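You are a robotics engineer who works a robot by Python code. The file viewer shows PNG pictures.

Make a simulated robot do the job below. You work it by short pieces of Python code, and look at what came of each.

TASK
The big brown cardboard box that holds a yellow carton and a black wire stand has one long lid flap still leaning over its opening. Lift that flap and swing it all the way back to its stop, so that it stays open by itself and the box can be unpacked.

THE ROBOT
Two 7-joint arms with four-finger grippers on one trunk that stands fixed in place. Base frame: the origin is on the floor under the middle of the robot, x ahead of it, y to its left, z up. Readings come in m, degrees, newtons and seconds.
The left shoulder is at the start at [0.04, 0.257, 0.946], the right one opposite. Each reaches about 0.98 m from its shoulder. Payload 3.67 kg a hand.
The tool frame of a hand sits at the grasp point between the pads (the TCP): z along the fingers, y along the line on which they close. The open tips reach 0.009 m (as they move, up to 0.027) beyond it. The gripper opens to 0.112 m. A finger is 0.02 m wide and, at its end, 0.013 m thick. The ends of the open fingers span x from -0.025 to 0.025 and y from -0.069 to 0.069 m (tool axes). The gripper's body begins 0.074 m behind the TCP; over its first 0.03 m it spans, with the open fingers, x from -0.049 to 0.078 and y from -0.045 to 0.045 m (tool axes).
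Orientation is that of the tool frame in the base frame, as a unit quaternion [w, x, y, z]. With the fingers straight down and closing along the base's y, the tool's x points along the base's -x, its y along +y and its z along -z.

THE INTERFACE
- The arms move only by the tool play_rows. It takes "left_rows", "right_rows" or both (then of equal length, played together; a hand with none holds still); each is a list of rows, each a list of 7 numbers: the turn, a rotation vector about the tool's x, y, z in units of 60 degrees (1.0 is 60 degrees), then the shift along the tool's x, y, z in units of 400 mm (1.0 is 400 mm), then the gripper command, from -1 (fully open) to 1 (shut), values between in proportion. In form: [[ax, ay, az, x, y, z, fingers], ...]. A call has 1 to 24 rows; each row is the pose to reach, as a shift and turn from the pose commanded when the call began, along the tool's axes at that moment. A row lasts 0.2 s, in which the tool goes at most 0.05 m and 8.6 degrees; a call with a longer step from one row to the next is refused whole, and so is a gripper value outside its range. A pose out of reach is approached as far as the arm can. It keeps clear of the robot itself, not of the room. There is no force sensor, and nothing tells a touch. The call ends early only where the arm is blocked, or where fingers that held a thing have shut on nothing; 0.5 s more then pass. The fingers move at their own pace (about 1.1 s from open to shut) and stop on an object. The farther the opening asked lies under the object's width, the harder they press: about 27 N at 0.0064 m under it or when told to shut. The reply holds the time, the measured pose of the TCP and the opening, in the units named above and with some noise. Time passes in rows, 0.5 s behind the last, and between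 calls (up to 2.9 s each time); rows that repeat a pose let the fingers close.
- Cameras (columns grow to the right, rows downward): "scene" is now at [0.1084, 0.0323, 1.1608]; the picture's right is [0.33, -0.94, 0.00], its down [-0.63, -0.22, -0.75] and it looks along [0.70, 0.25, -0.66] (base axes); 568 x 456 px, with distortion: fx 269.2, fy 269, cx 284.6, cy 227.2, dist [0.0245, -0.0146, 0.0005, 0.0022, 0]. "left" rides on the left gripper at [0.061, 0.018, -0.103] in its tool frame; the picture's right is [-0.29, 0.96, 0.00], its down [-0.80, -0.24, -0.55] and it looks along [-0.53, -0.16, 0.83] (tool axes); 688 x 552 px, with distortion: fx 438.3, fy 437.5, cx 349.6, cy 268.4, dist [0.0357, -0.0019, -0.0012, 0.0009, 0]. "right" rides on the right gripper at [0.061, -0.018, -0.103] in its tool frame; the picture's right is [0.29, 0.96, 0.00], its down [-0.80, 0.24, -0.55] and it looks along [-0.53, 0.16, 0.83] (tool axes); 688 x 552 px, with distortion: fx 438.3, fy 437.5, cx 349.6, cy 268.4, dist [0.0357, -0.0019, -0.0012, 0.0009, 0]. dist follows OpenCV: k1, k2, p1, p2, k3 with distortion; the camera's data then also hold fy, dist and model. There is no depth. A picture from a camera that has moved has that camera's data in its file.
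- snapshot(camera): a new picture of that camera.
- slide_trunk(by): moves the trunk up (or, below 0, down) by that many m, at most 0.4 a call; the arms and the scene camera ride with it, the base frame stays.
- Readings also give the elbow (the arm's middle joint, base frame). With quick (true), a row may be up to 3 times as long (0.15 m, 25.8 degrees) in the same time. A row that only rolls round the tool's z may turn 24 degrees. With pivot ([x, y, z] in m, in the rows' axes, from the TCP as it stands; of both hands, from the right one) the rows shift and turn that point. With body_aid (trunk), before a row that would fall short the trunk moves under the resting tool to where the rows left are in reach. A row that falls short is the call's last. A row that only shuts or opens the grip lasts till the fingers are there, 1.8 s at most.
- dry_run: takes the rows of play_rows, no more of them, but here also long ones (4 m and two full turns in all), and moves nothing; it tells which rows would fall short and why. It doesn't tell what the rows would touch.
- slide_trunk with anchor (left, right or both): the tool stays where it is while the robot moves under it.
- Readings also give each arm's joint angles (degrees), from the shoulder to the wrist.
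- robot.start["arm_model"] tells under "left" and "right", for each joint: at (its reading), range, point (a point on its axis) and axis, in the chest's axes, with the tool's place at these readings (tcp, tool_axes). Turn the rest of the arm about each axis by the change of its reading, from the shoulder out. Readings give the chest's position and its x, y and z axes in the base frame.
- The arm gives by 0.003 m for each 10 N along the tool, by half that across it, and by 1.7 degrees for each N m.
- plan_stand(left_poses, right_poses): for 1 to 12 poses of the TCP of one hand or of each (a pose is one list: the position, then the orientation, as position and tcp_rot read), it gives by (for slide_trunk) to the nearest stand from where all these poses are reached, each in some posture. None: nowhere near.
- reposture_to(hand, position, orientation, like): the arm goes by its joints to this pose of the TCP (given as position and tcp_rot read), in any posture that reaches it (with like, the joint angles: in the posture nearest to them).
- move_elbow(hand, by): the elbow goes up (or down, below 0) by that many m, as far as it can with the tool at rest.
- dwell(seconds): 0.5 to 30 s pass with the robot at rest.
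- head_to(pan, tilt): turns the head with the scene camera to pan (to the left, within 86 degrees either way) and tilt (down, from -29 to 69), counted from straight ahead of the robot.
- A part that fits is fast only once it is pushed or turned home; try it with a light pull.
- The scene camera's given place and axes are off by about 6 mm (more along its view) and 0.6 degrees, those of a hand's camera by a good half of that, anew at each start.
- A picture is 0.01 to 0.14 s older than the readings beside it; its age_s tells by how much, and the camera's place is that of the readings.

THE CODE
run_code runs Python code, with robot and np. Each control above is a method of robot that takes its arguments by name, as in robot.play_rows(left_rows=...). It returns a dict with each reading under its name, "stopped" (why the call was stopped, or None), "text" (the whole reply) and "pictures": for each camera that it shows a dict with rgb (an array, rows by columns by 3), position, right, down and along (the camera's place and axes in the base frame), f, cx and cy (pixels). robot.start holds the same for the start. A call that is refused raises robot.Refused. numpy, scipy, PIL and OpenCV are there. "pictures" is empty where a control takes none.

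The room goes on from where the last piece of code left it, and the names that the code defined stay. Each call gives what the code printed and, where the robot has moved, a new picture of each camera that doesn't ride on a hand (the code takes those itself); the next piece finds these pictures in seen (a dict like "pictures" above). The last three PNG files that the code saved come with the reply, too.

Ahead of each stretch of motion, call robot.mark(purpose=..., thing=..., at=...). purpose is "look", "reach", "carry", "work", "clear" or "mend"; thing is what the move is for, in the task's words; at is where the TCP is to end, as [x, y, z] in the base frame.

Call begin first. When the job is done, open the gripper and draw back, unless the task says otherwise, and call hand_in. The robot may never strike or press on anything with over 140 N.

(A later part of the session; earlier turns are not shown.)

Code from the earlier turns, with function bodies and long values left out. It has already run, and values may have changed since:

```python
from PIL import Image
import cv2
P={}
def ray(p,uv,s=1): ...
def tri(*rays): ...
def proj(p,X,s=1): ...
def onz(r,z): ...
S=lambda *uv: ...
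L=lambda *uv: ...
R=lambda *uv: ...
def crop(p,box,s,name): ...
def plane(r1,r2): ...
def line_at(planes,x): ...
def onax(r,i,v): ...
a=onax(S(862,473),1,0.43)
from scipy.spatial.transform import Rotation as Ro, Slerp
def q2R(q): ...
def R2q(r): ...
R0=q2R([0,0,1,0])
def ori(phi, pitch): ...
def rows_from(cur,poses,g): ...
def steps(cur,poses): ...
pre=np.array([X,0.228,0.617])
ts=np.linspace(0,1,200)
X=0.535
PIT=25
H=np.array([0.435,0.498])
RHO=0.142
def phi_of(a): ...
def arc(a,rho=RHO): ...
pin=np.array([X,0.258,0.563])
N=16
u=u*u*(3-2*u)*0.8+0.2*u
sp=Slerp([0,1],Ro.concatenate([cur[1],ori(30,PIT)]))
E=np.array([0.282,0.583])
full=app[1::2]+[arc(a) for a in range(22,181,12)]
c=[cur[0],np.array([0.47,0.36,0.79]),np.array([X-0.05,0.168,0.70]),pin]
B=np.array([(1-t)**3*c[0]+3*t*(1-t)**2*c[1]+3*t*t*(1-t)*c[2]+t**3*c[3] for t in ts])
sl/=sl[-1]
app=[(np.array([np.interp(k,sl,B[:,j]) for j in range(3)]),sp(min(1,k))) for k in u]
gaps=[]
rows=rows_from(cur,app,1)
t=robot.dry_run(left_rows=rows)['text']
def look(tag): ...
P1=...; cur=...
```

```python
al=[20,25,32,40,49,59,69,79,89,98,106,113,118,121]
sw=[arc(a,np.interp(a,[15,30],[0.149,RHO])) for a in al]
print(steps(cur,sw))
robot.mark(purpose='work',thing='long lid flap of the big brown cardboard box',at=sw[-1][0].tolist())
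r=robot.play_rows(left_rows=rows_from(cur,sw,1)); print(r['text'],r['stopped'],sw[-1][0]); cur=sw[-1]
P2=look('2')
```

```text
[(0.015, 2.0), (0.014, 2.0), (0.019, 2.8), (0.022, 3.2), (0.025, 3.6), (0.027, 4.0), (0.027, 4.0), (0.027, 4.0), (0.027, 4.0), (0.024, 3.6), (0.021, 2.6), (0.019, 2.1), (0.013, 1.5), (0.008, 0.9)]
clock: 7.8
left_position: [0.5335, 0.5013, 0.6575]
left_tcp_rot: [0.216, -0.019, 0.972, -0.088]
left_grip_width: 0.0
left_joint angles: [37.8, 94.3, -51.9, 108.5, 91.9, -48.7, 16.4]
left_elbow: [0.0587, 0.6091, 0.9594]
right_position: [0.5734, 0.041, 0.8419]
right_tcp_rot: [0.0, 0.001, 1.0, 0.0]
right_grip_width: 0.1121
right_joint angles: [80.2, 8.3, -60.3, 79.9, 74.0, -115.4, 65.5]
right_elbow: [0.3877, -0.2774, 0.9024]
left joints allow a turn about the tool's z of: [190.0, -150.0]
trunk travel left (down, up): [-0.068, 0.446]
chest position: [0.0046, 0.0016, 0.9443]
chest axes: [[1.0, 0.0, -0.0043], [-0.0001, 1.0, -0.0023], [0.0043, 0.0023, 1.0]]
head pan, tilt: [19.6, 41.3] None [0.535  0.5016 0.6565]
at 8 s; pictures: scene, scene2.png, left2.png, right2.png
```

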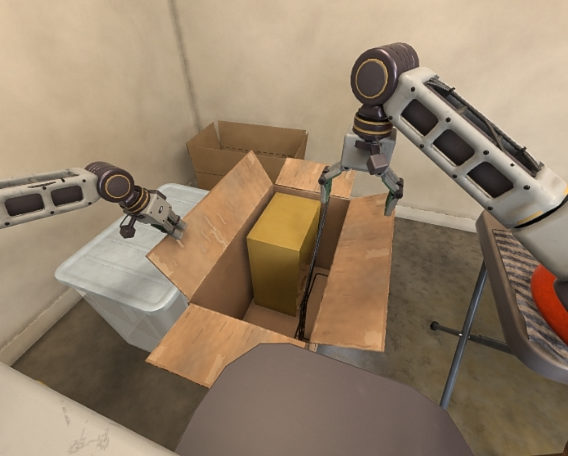

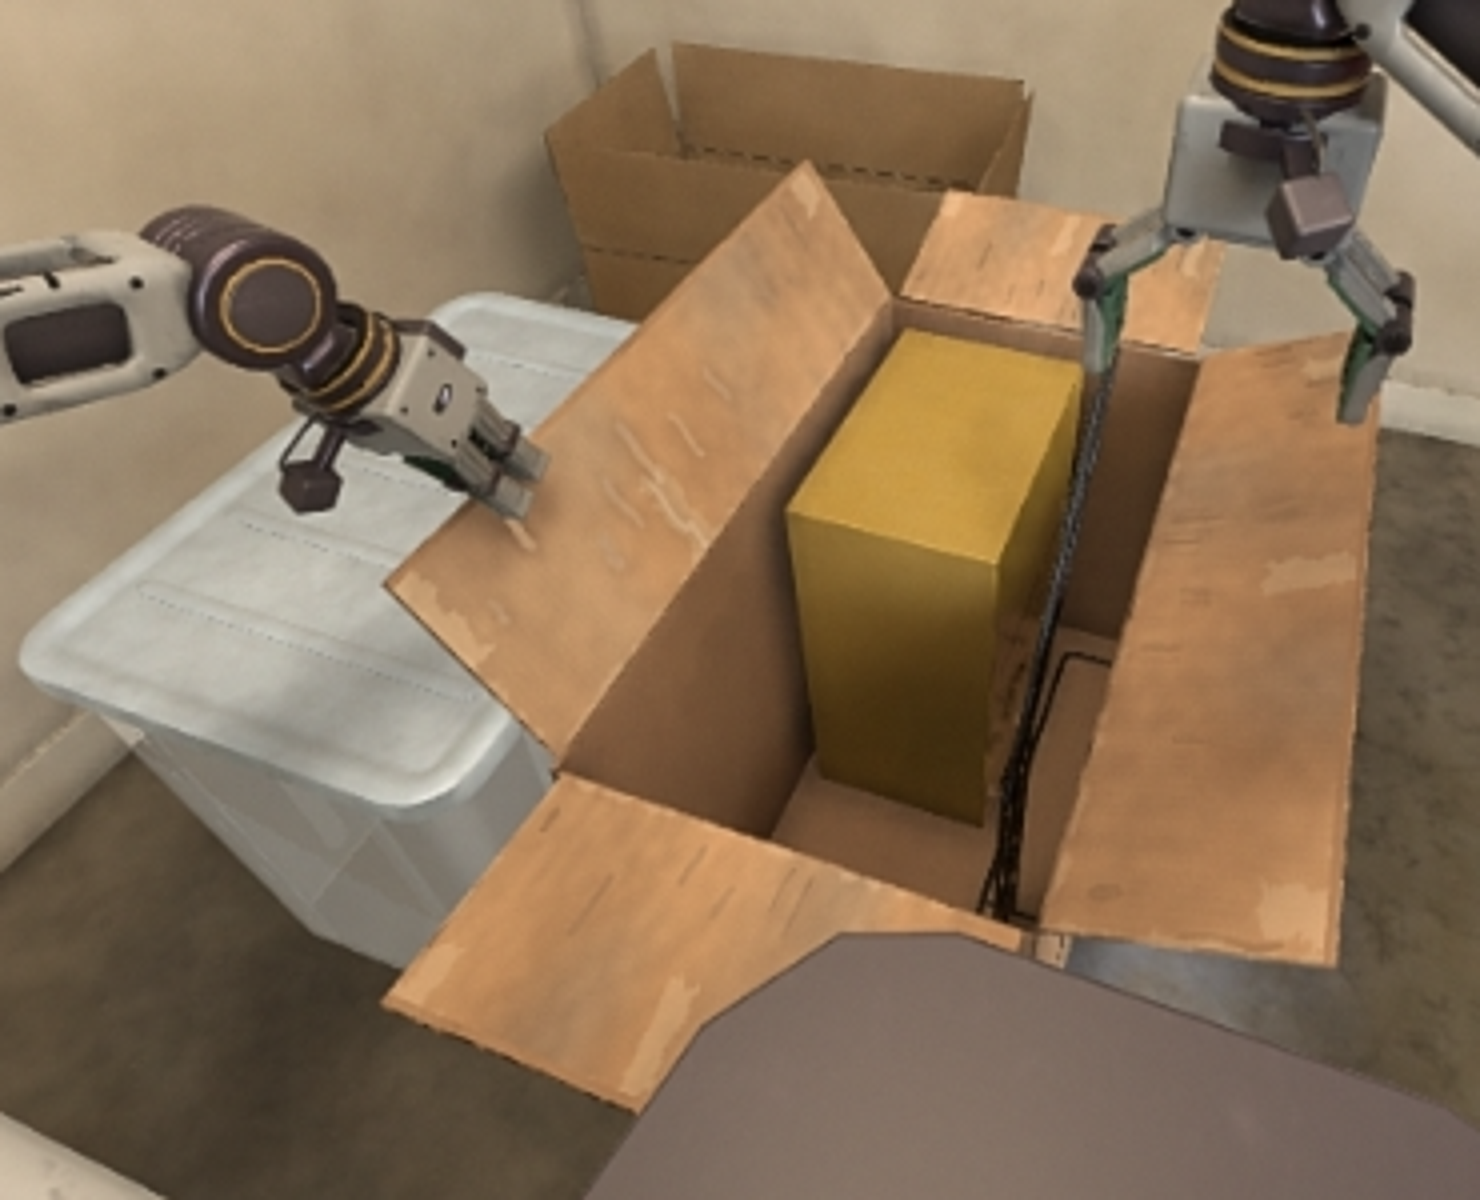

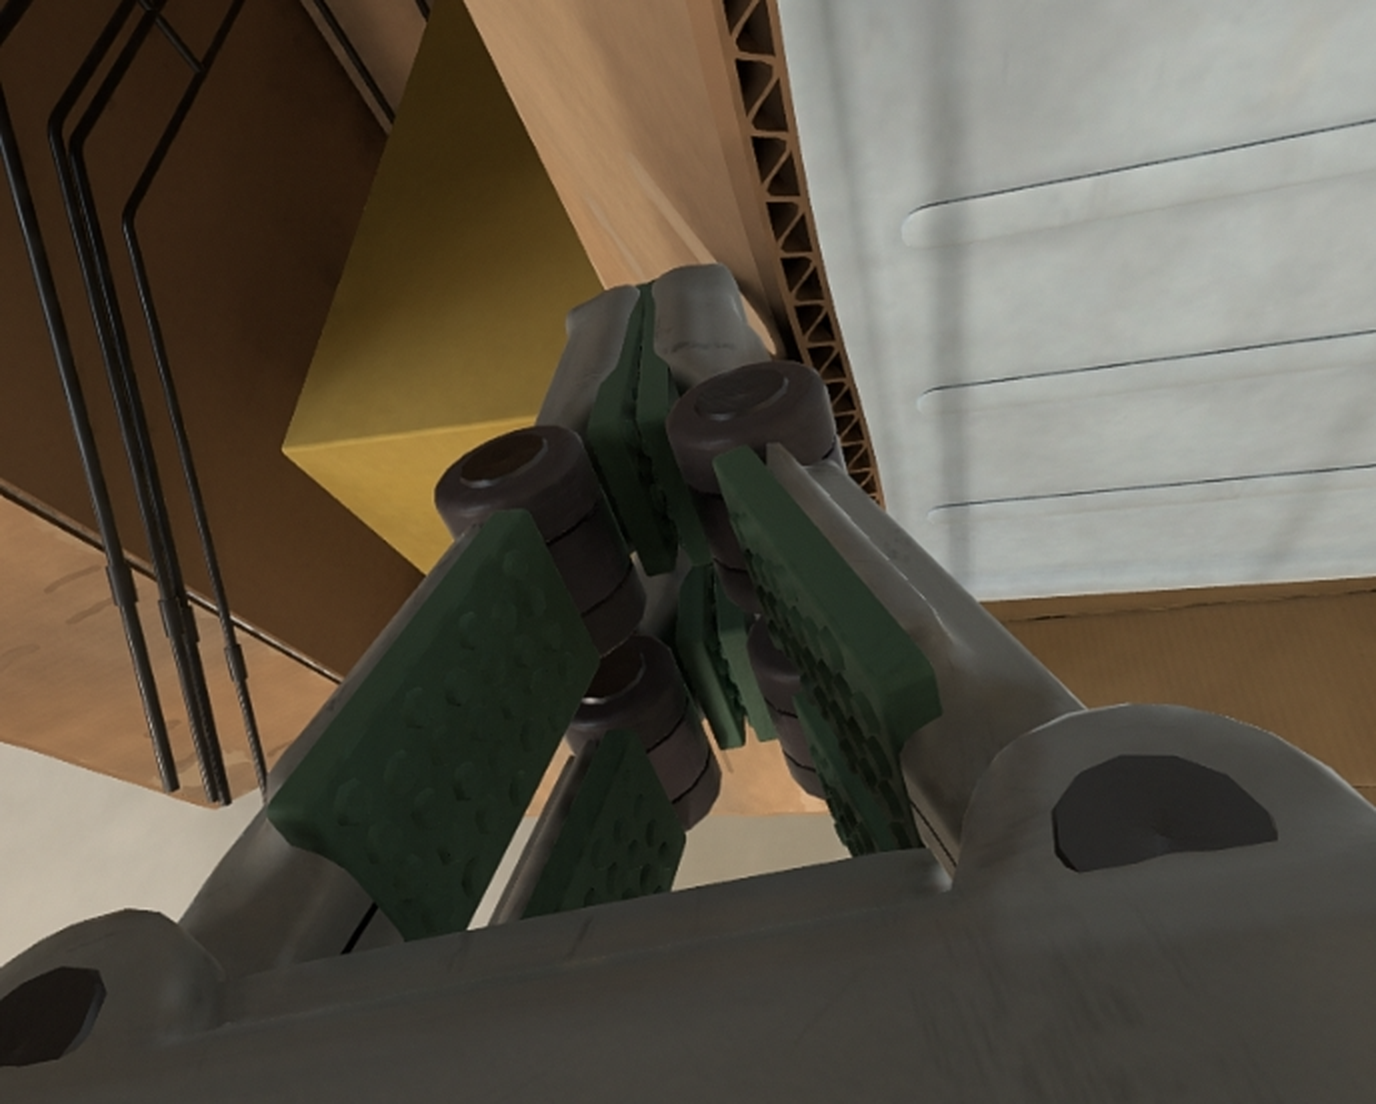

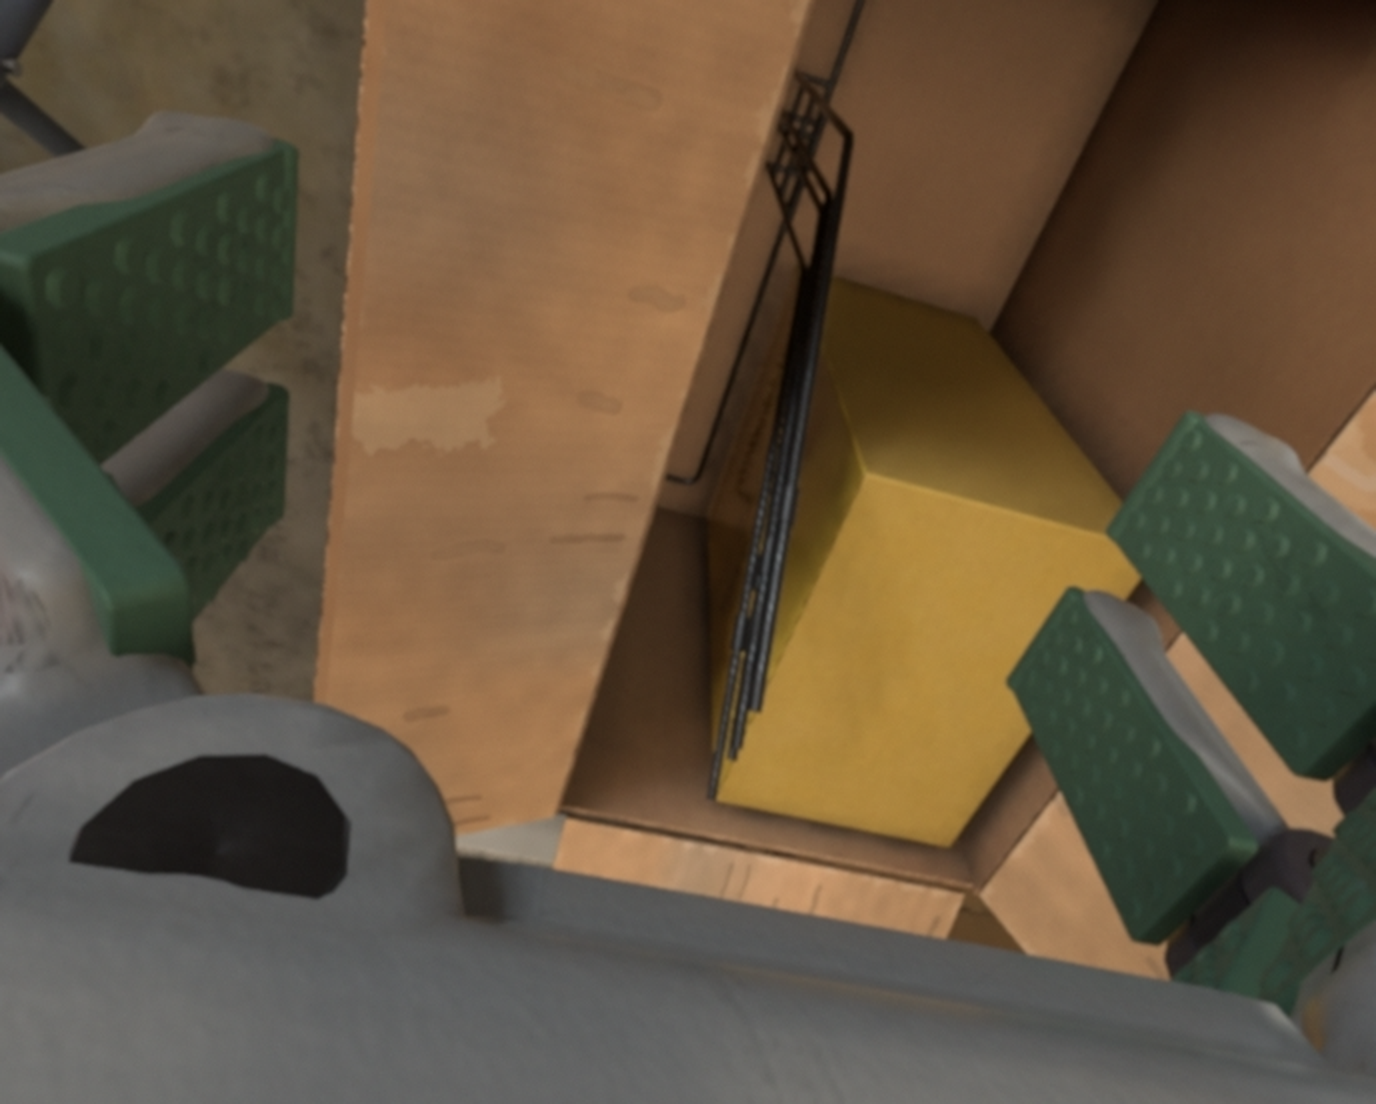

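```python
from scipy.ndimage import map_coordinates
def flap_angle(p,lo=100,hi=190):
    im=p['rgb'].astype(float); ch=im[...,0]-im[...,2]
    best=[]
    for th in np.arange(lo,hi,0.25):
        e=np.array([-np.cos(np.radians(th)),np.sin(np.radians(th))])
        def samp(pts):
            uv=proj(p,np.array(pts)); return map_coordinates(ch,[uv[:,1],uv[:,0]],order=1).mean()
        xs=np.r_[np.linspace(0.44,0.48,6),np.linspace(0.64,0.72,10)]
        s=samp([np.r_[x,H+0.171*e] for x in xs])-samp([np.r_[x,H+0.179*e] for x in xs])
        rs=np.linspace(0.08,0.165,14)
        s+=samp([np.r_[0.433,H+q*e] for q in rs])-samp([np.r_[0.424,H+q*e] for q in rs])
        best.append((s,th))
    return max(best)
def boxshift(p,ref=P2['right']):
    a=cv2.cvtColor(ref['rgb'],cv2.COLOR_RGB2GRAY)[60:430,240:500].astype(np.float32)
    b=cv2.cvtColor(p['rgb'],cv2.COLOR_RGB2GRAY)[60:430,240:500].astype(np.float32)
    return np.array(cv2.phaseCorrelate(a,b,cv2.createHanningWindow(a.shape[::-1],cv2.CV_32F))[0])
print('now',flap_angle(P2['scene']),boxshift(P['right']),boxshift(P1['right']))
a_now=121
def push_to(a):
    global cur,a_now
    ps=[arc((a_now+a)/2),arc(a)]
    robot.mark(purpose='work',thing='long lid flap of the big brown cardboard box',at=ps[-1][0].tolist())
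    r=robot.play_rows(left_rows=rows_from(cur,ps,1)); cur=ps[-1]; a_now=a
    dv=np.array(r['left_position'])-cur[0]; n=np.array([0,np.sin(np.radians(a)),np.cos(np.radians(a))])
    rot=(q2R(r['left_tcp_rot'])*cur[1].inv()).as_rotvec(degrees=True)
    bs=boxshift(robot.snapshot(camera='right')['pictures']['right'])
    fa=flap_angle(robot.snapshot(camera='scene')['pictures']['scene'])
    print(a,'dev',dv,'lag',round(-dv@n,4),'rot',rot.round(2),'box',bs.round(2),'flap',fa,r['stopped'],r['clock'])
    return r['stopped'] or -dv@n>0.0028 or np.abs(bs).max()>1.0 or abs(rot[0])>1.0
for a in [127,133,139,145,151,157]:
    if push_to(a): break
P3=look('3')
```

```text
now (np.float64(109.09204061129581), np.float64(120.25)) [-0.0618 -0.292 ] [0.0525 0.7171]
127 dev [-0.0005 -0.0003  0.0024] lag 0.0017 rot [-0.02  0.25 -0.01] box [0.03 0.63] flap (np.float64(114.84179474223896), np.float64(125.5)) None 8.6
133 dev [-0.0024 -0.      0.002 ] lag 0.0014 rot [ 0.05 -0.15 -0.11] box [0.04 0.56] flap (np.float64(117.4798071727636), np.float64(130.75)) None 9.4
139 dev [-0.0018 -0.      0.001 ] lag 0.0008 rot [ 0.07  0.02 -0.17] box [-0.01  0.47] flap (np.float64(119.1448909876611), np.float64(136.0)) None 10.1
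145 dev [-0.0016 -0.0002  0.0013] lag 0.0011 rot [ 0.26 -0.2   0.03] box [0.02 0.58] flap (np.float64(121.35258182832874), np.float64(141.75)) None 11.0
151 dev [-0.0021  0.0007  0.003 ] lag 0.0023 rot [ 0.14 -0.4  -0.17] box [-0.    0.58] flap (np.float64(122.3900765955876), np.float64(146.75)) None 11.8
157 dev [-0.0017 -0.0004 -0.    ] lag 0.0002 rot [ 0.21 -0.17 -0.15] box [0.01 0.54] flap (np.float64(120.57858941120921), np.float64(153.0)) None 12.6
at 13 s; pictures: scene, scene3.png, left3.png, right3.png
```

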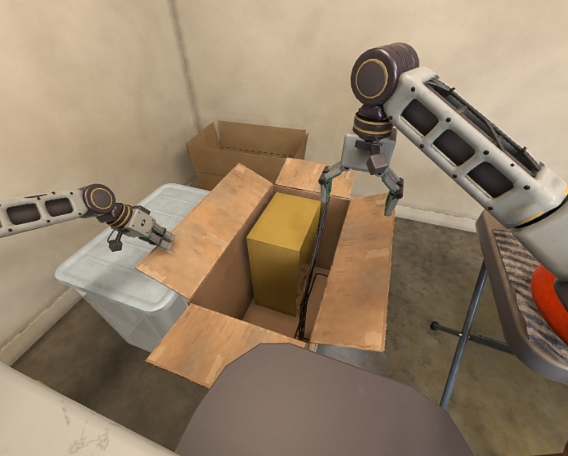

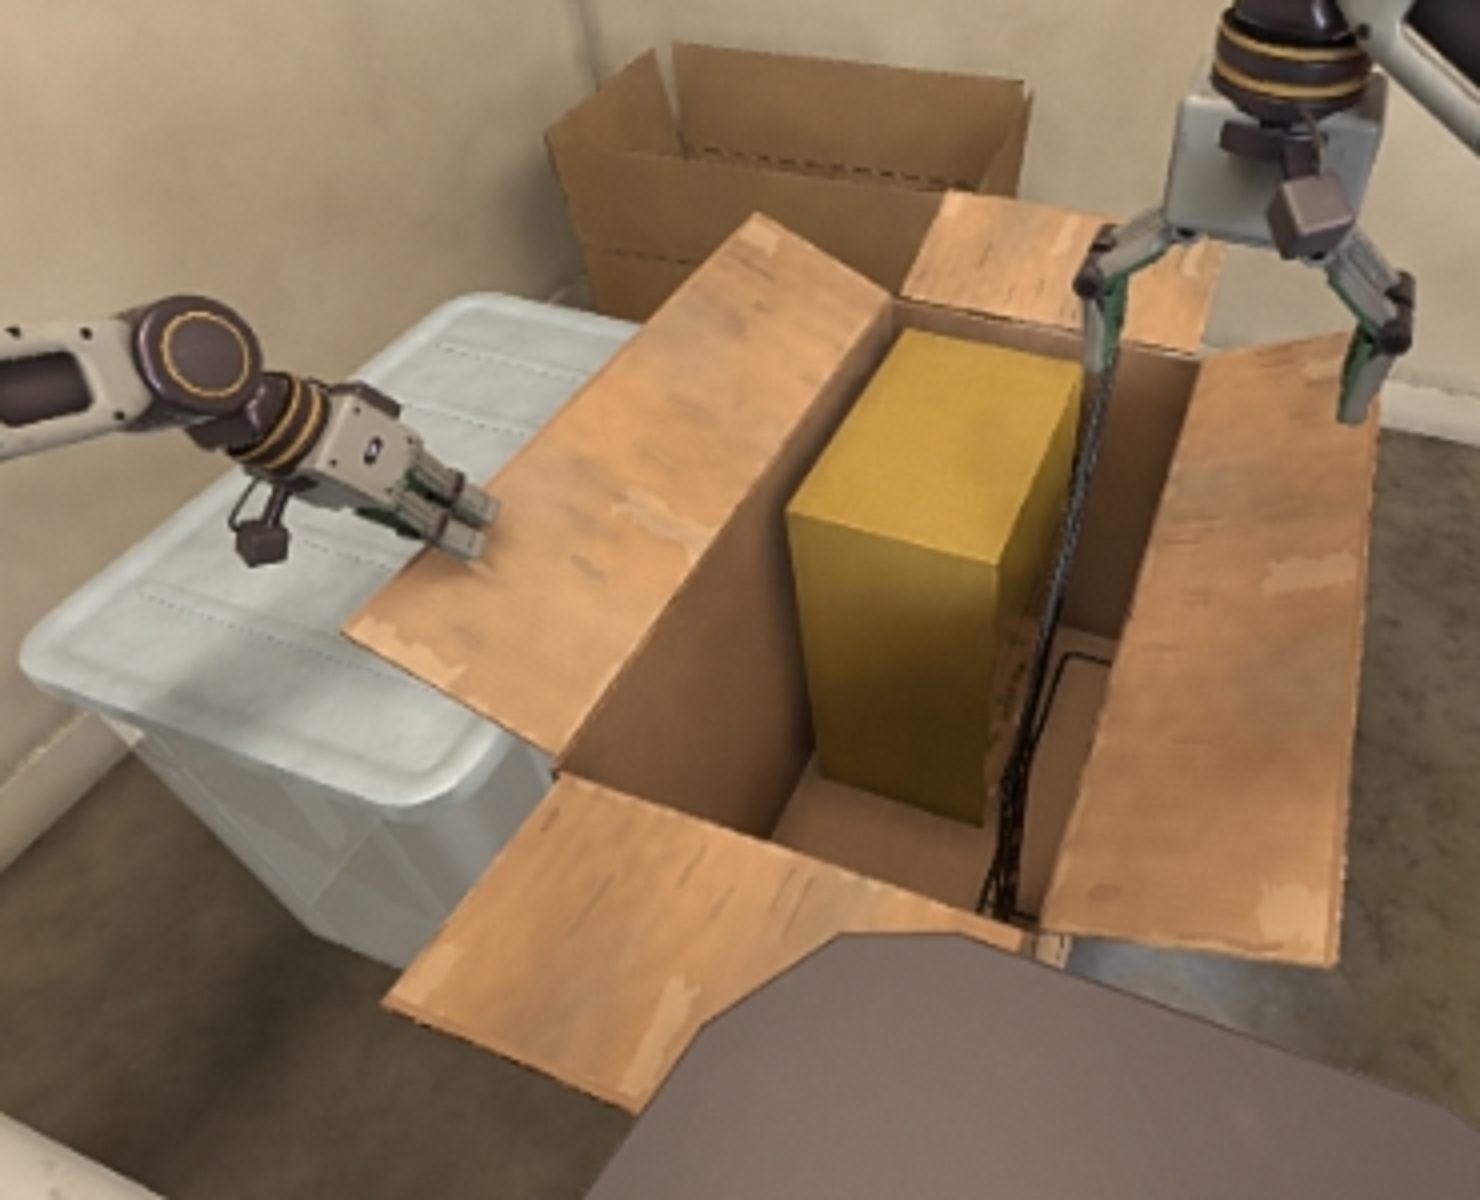

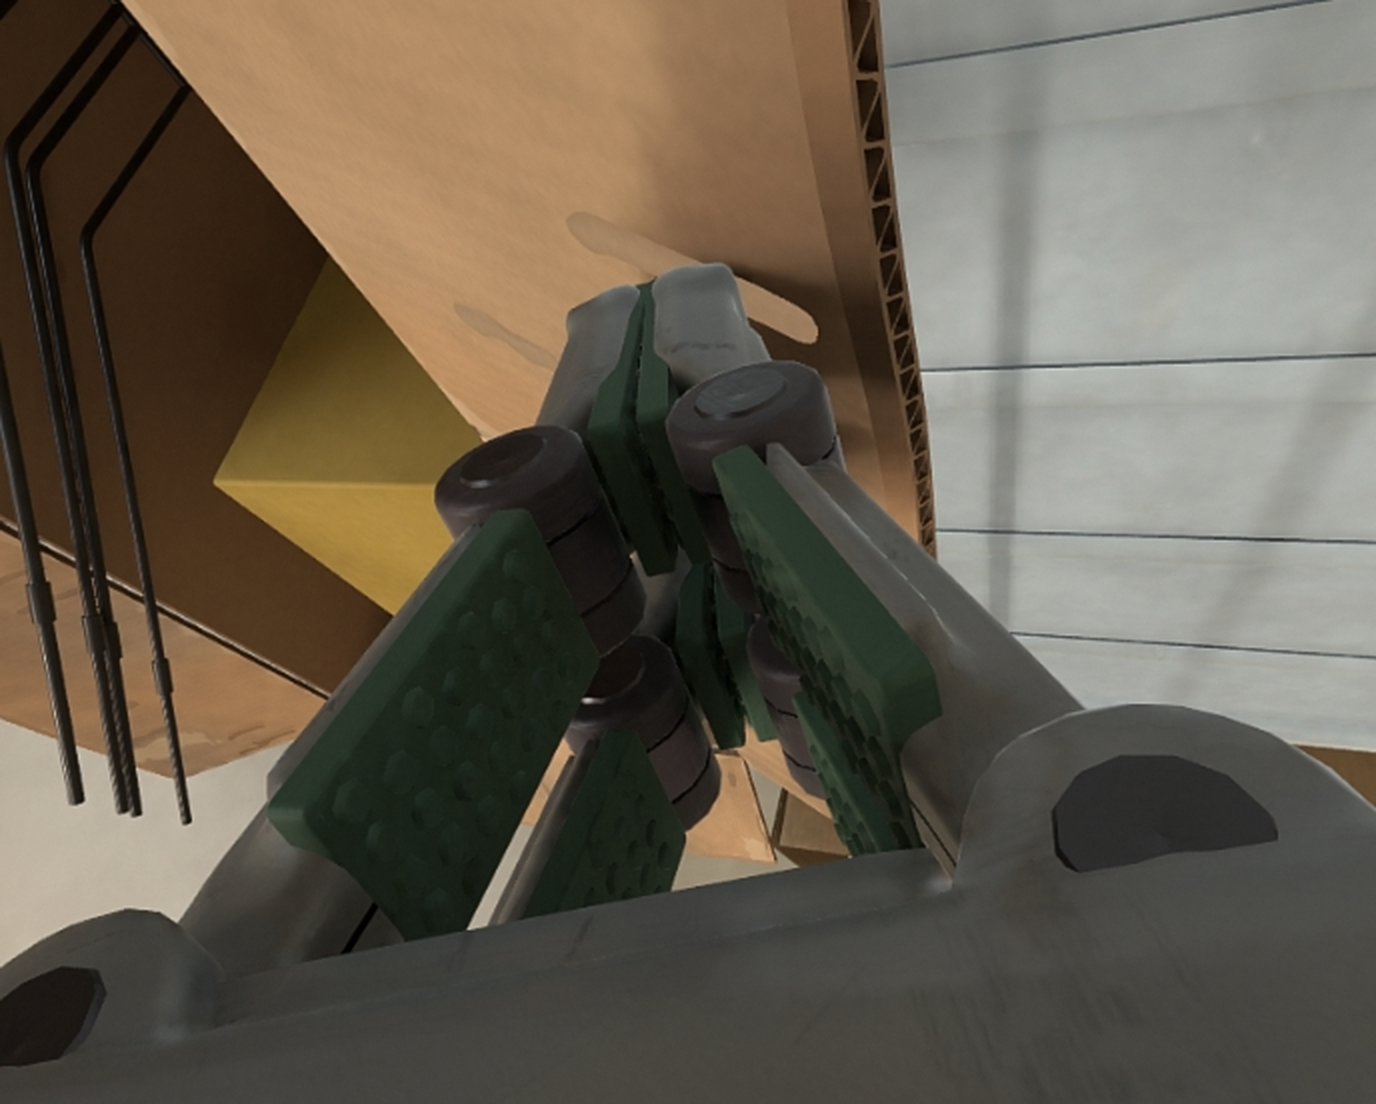

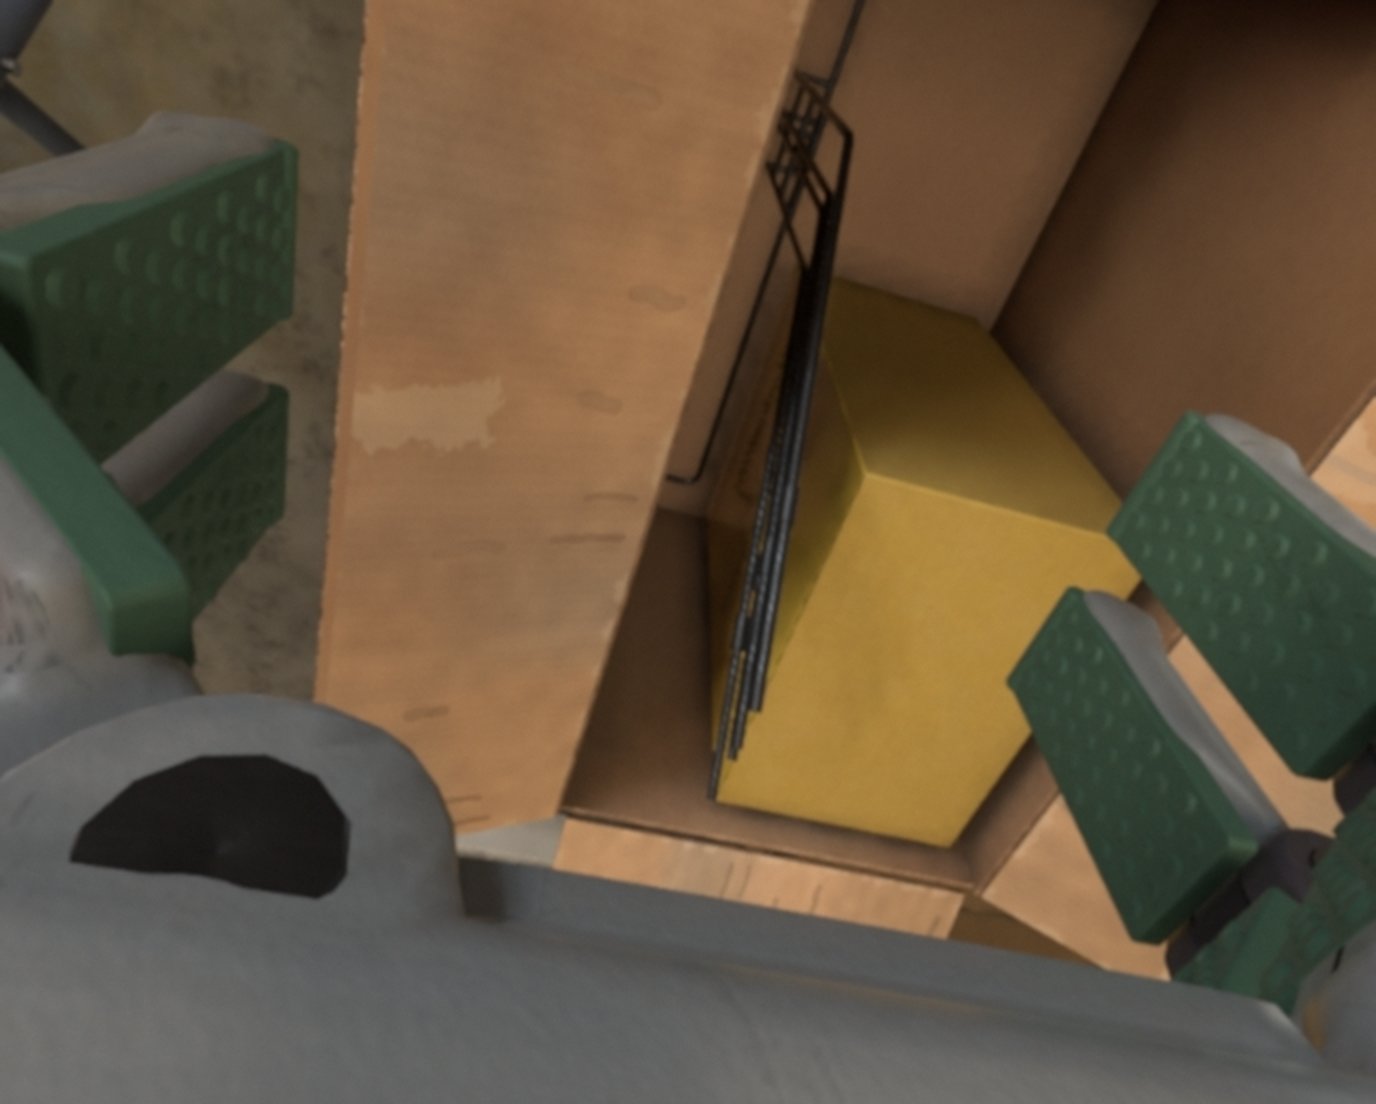

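```python
fa_prev=153.0
def push_to(a):
    global cur,a_now,fa_prev
    da=a-a_now
    ps=[arc((a_now+a)/2),arc(a)]
    robot.mark(purpose='work',thing='long lid flap of the big brown cardboard box',at=ps[-1][0].tolist())
    r=robot.play_rows(left_rows=rows_from(cur,ps,1)); cur=ps[-1]; a_now=a
    dv=np.array(r['left_position'])-cur[0]; n=np.array([0,np.sin(np.radians(a)),np.cos(np.radians(a))])
    rot=(q2R(r['left_tcp_rot'])*cur[1].inv()).as_rotvec(degrees=True)
    bs=boxshift(robot.snapshot(camera='right')['pictures']['right'])-[0,0.55]
    fa=flap_angle(robot.snapshot(camera='scene')['pictures']['scene'])[1]
    print(a,'dev',dv,'lag',round(-dv@n,4),'rot',rot.round(2),'box',bs.round(2),'flap',fa,r['stopped'],r['clock'])
    stall=fa-fa_prev<0.6*da; fa_prev=fa
    return r['stopped'] or -dv@n>0.0035 or np.abs(bs).max()>0.8 or np.abs(rot).max()>1.0 or stall
for a in [162,167,172,177,182]:
    if push_to(a): break
P4=look('4')
```

```text
162 dev [-0.001   0.0001  0.0024] lag 0.0023 rot [ 0.24 -0.23 -0.18] box [ 0.02 -0.02] flap 157.0 None 13.2
167 dev [-0.0023  0.001   0.0033] lag 0.003 rot [ 0.04  0.11 -0.21] box [0.04 0.03] flap 162.0 None 13.9
172 dev [-0.0022  0.0002  0.0016] lag 0.0016 rot [ 0.2  -0.03 -0.2 ] box [0.03 0.03] flap 167.5 None 14.7
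177 dev [-0.0025  0.0015  0.0015] lag 0.0015 rot [ 0.04 -0.23 -0.36] box [-0.01 -0.03] flap 172.75 None 15.9
182 dev [-0.0012  0.0018  0.001 ] lag 0.0011 rot [-0.05 -0.21 -0.13] box [-0.01  0.04] flap 177.25 None 16.6
at 17 s; pictures: scene, scene4.png, left4.png, right4.png
```

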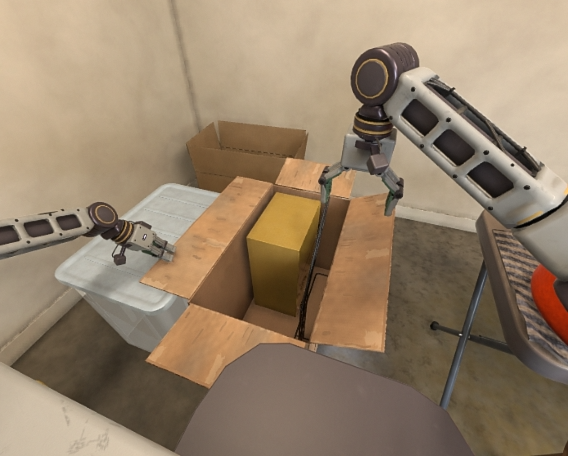

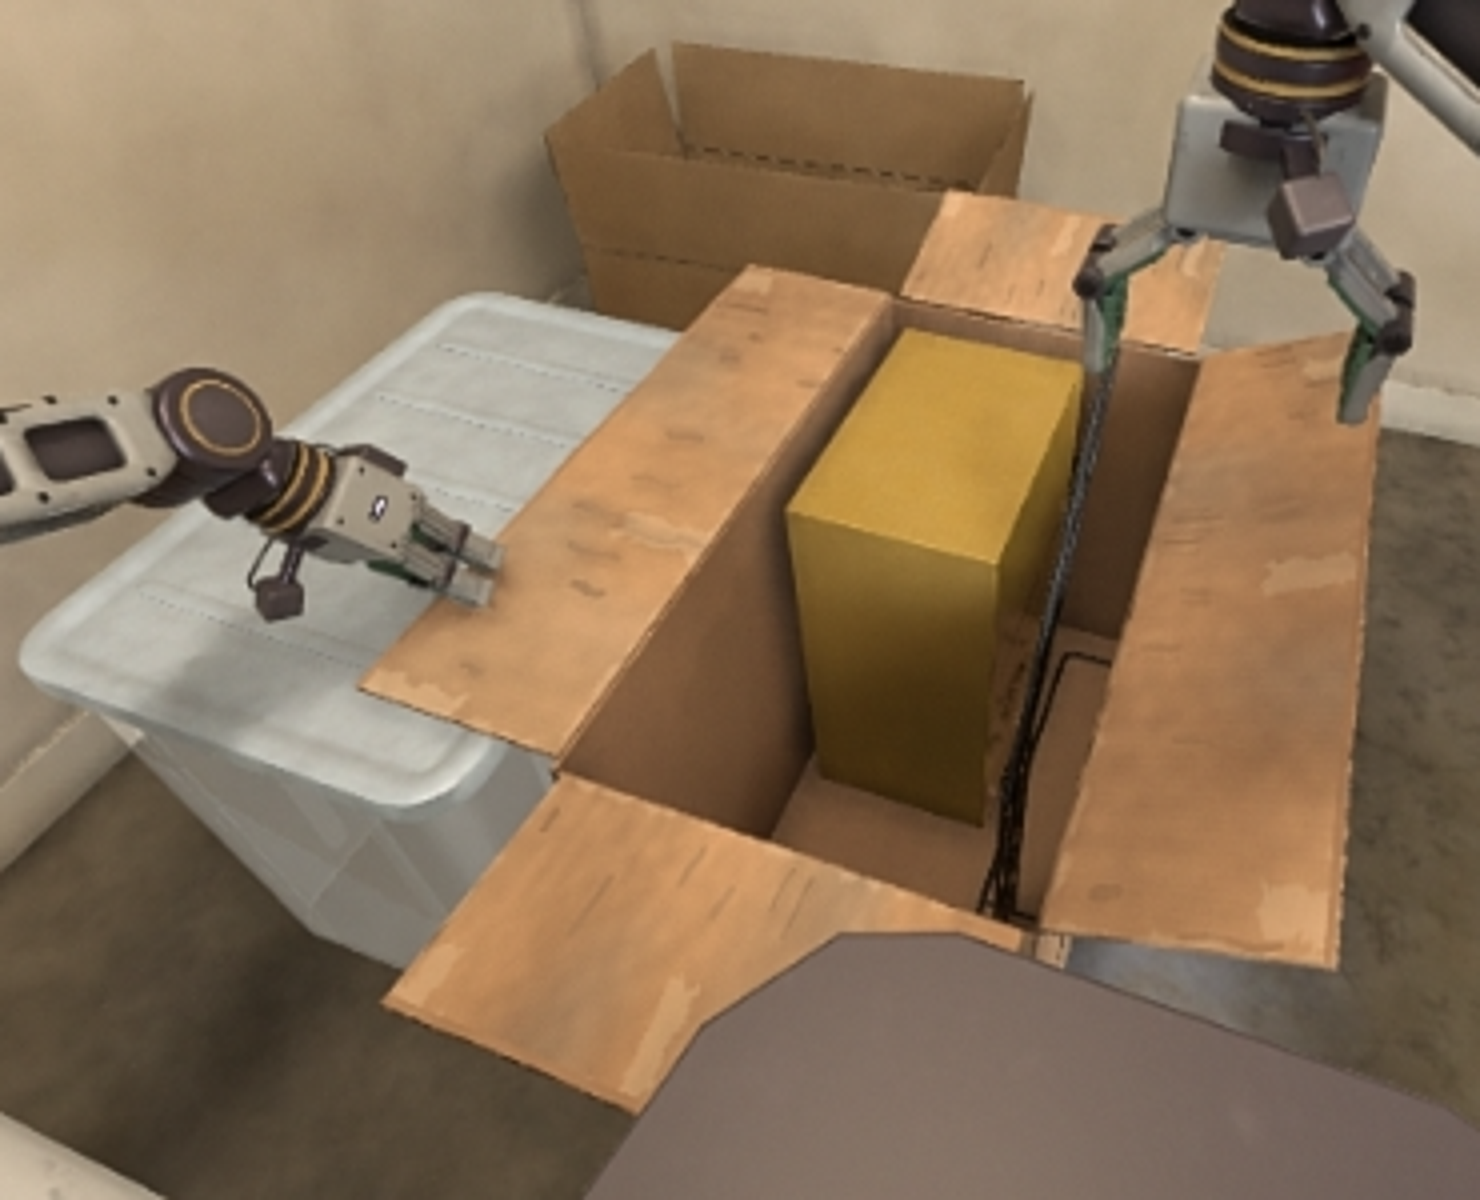

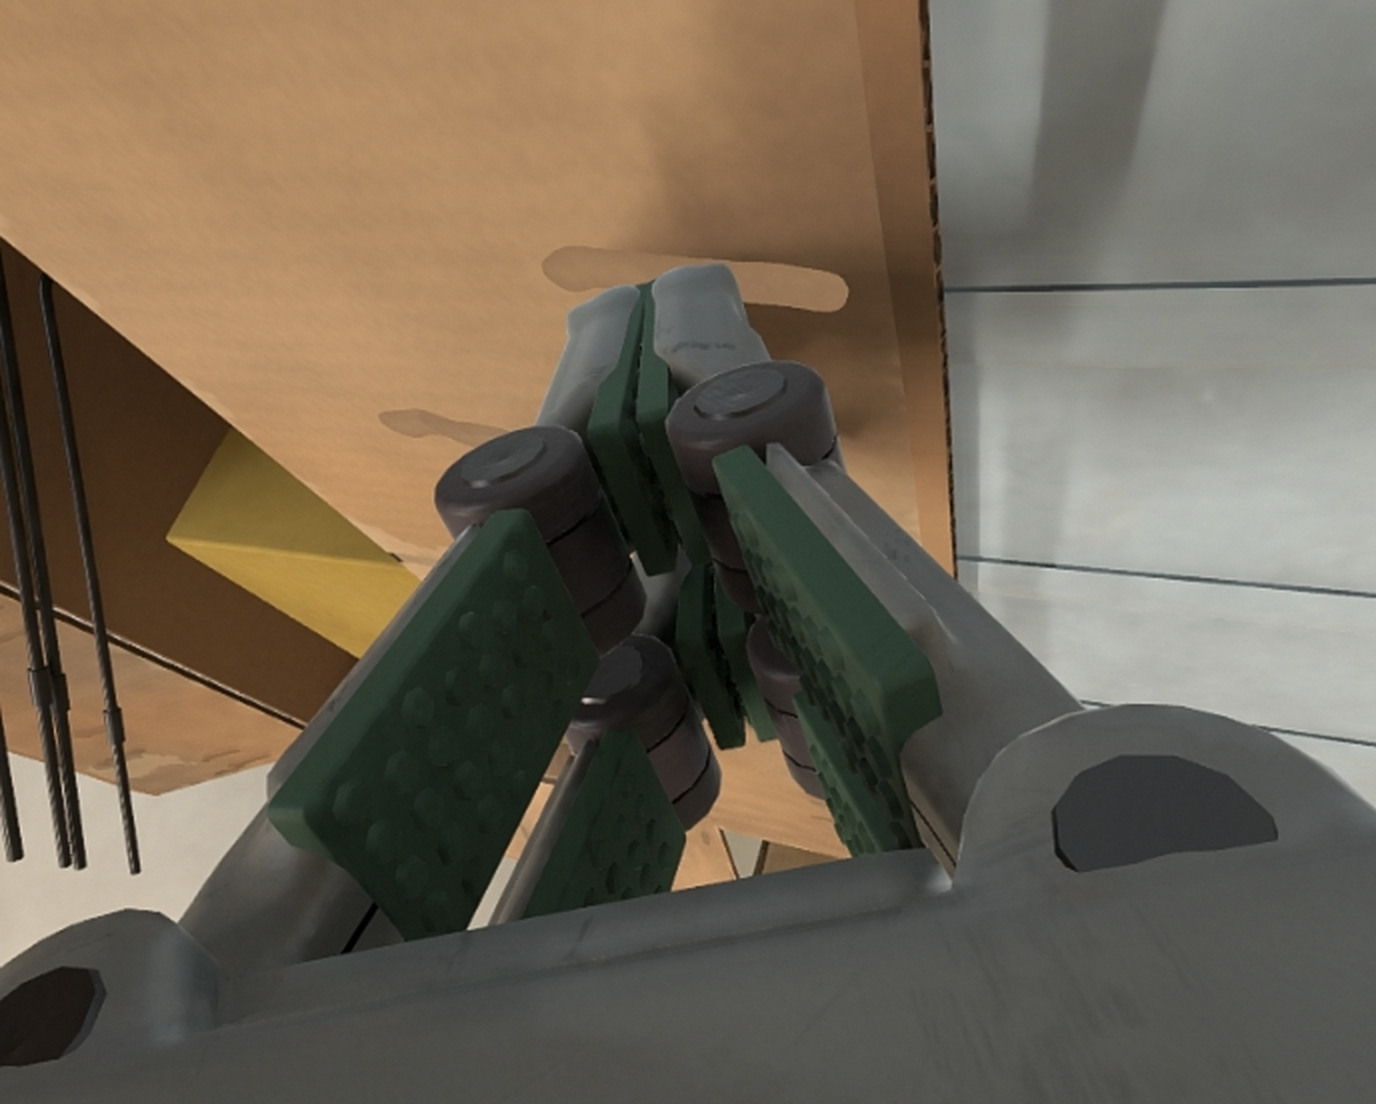

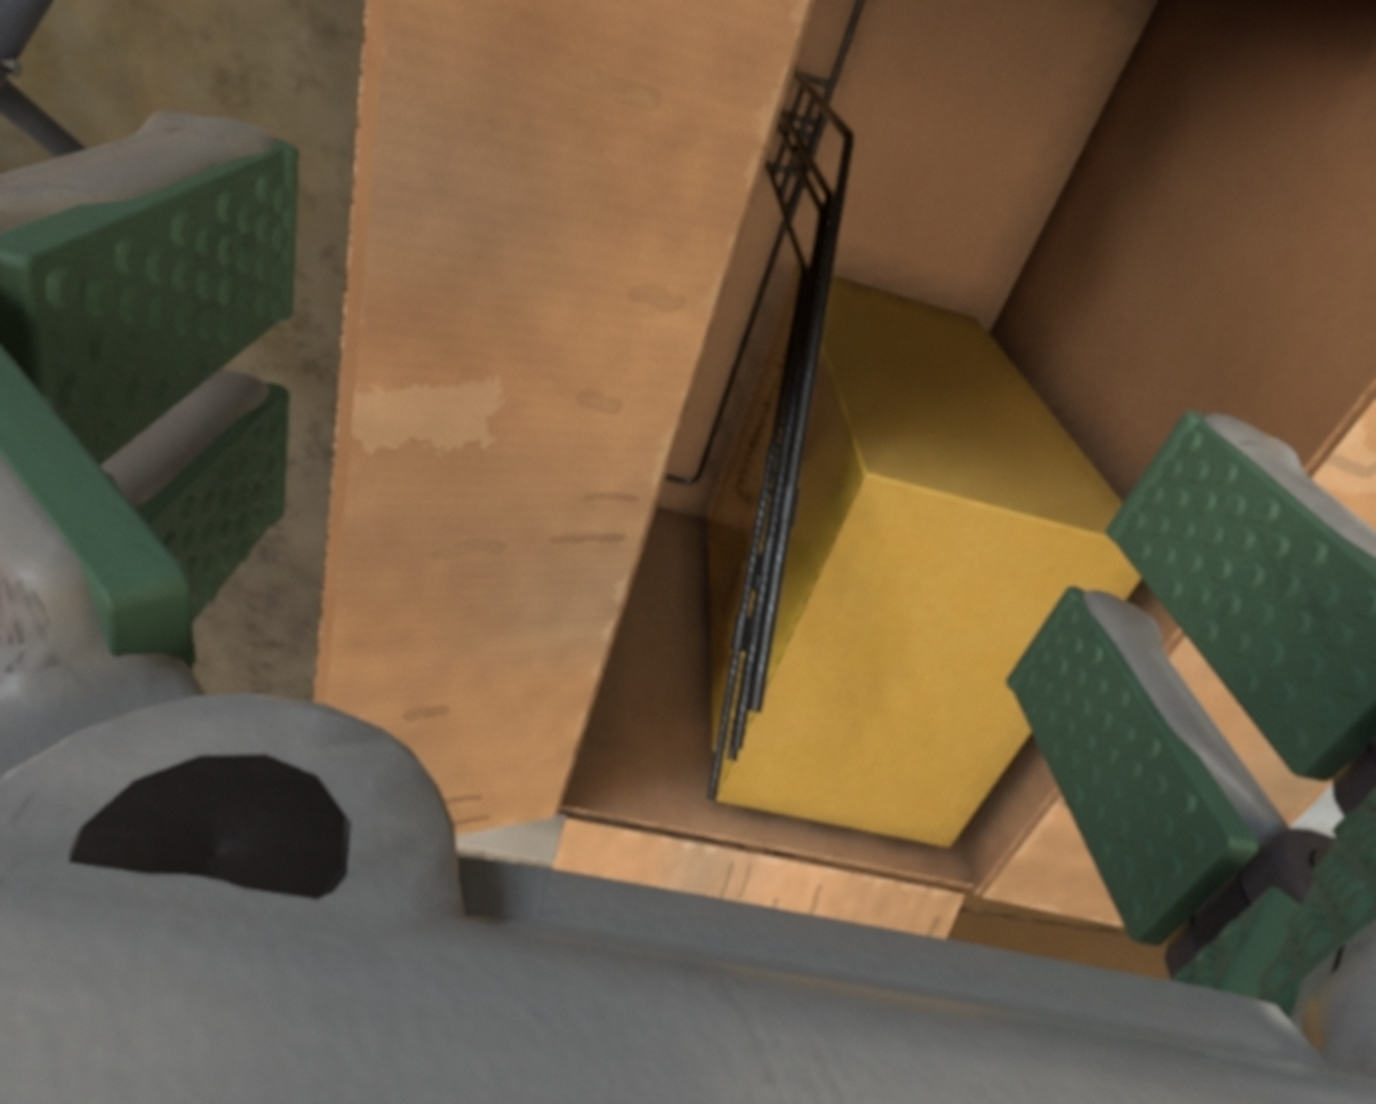

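```python
for a in [185.5,188.5]:
    if push_to(a): break
P5=look('5')
```

```text
185.5 dev [-0.0013  0.0015  0.0028] lag 0.0029 rot [-0.02 -0.23 -0.24] box [0.01 0.02] flap 180.25 None 17.4
188.5 dev [-0.0017  0.0016  0.0092] lag 0.0093 rot [ 0.08 -0.12 -0.23] box [0.01 0.16] flap 180.5 None 18.3
at 18 s; pictures: scene, scene5.png, left5.png, right5.png
```

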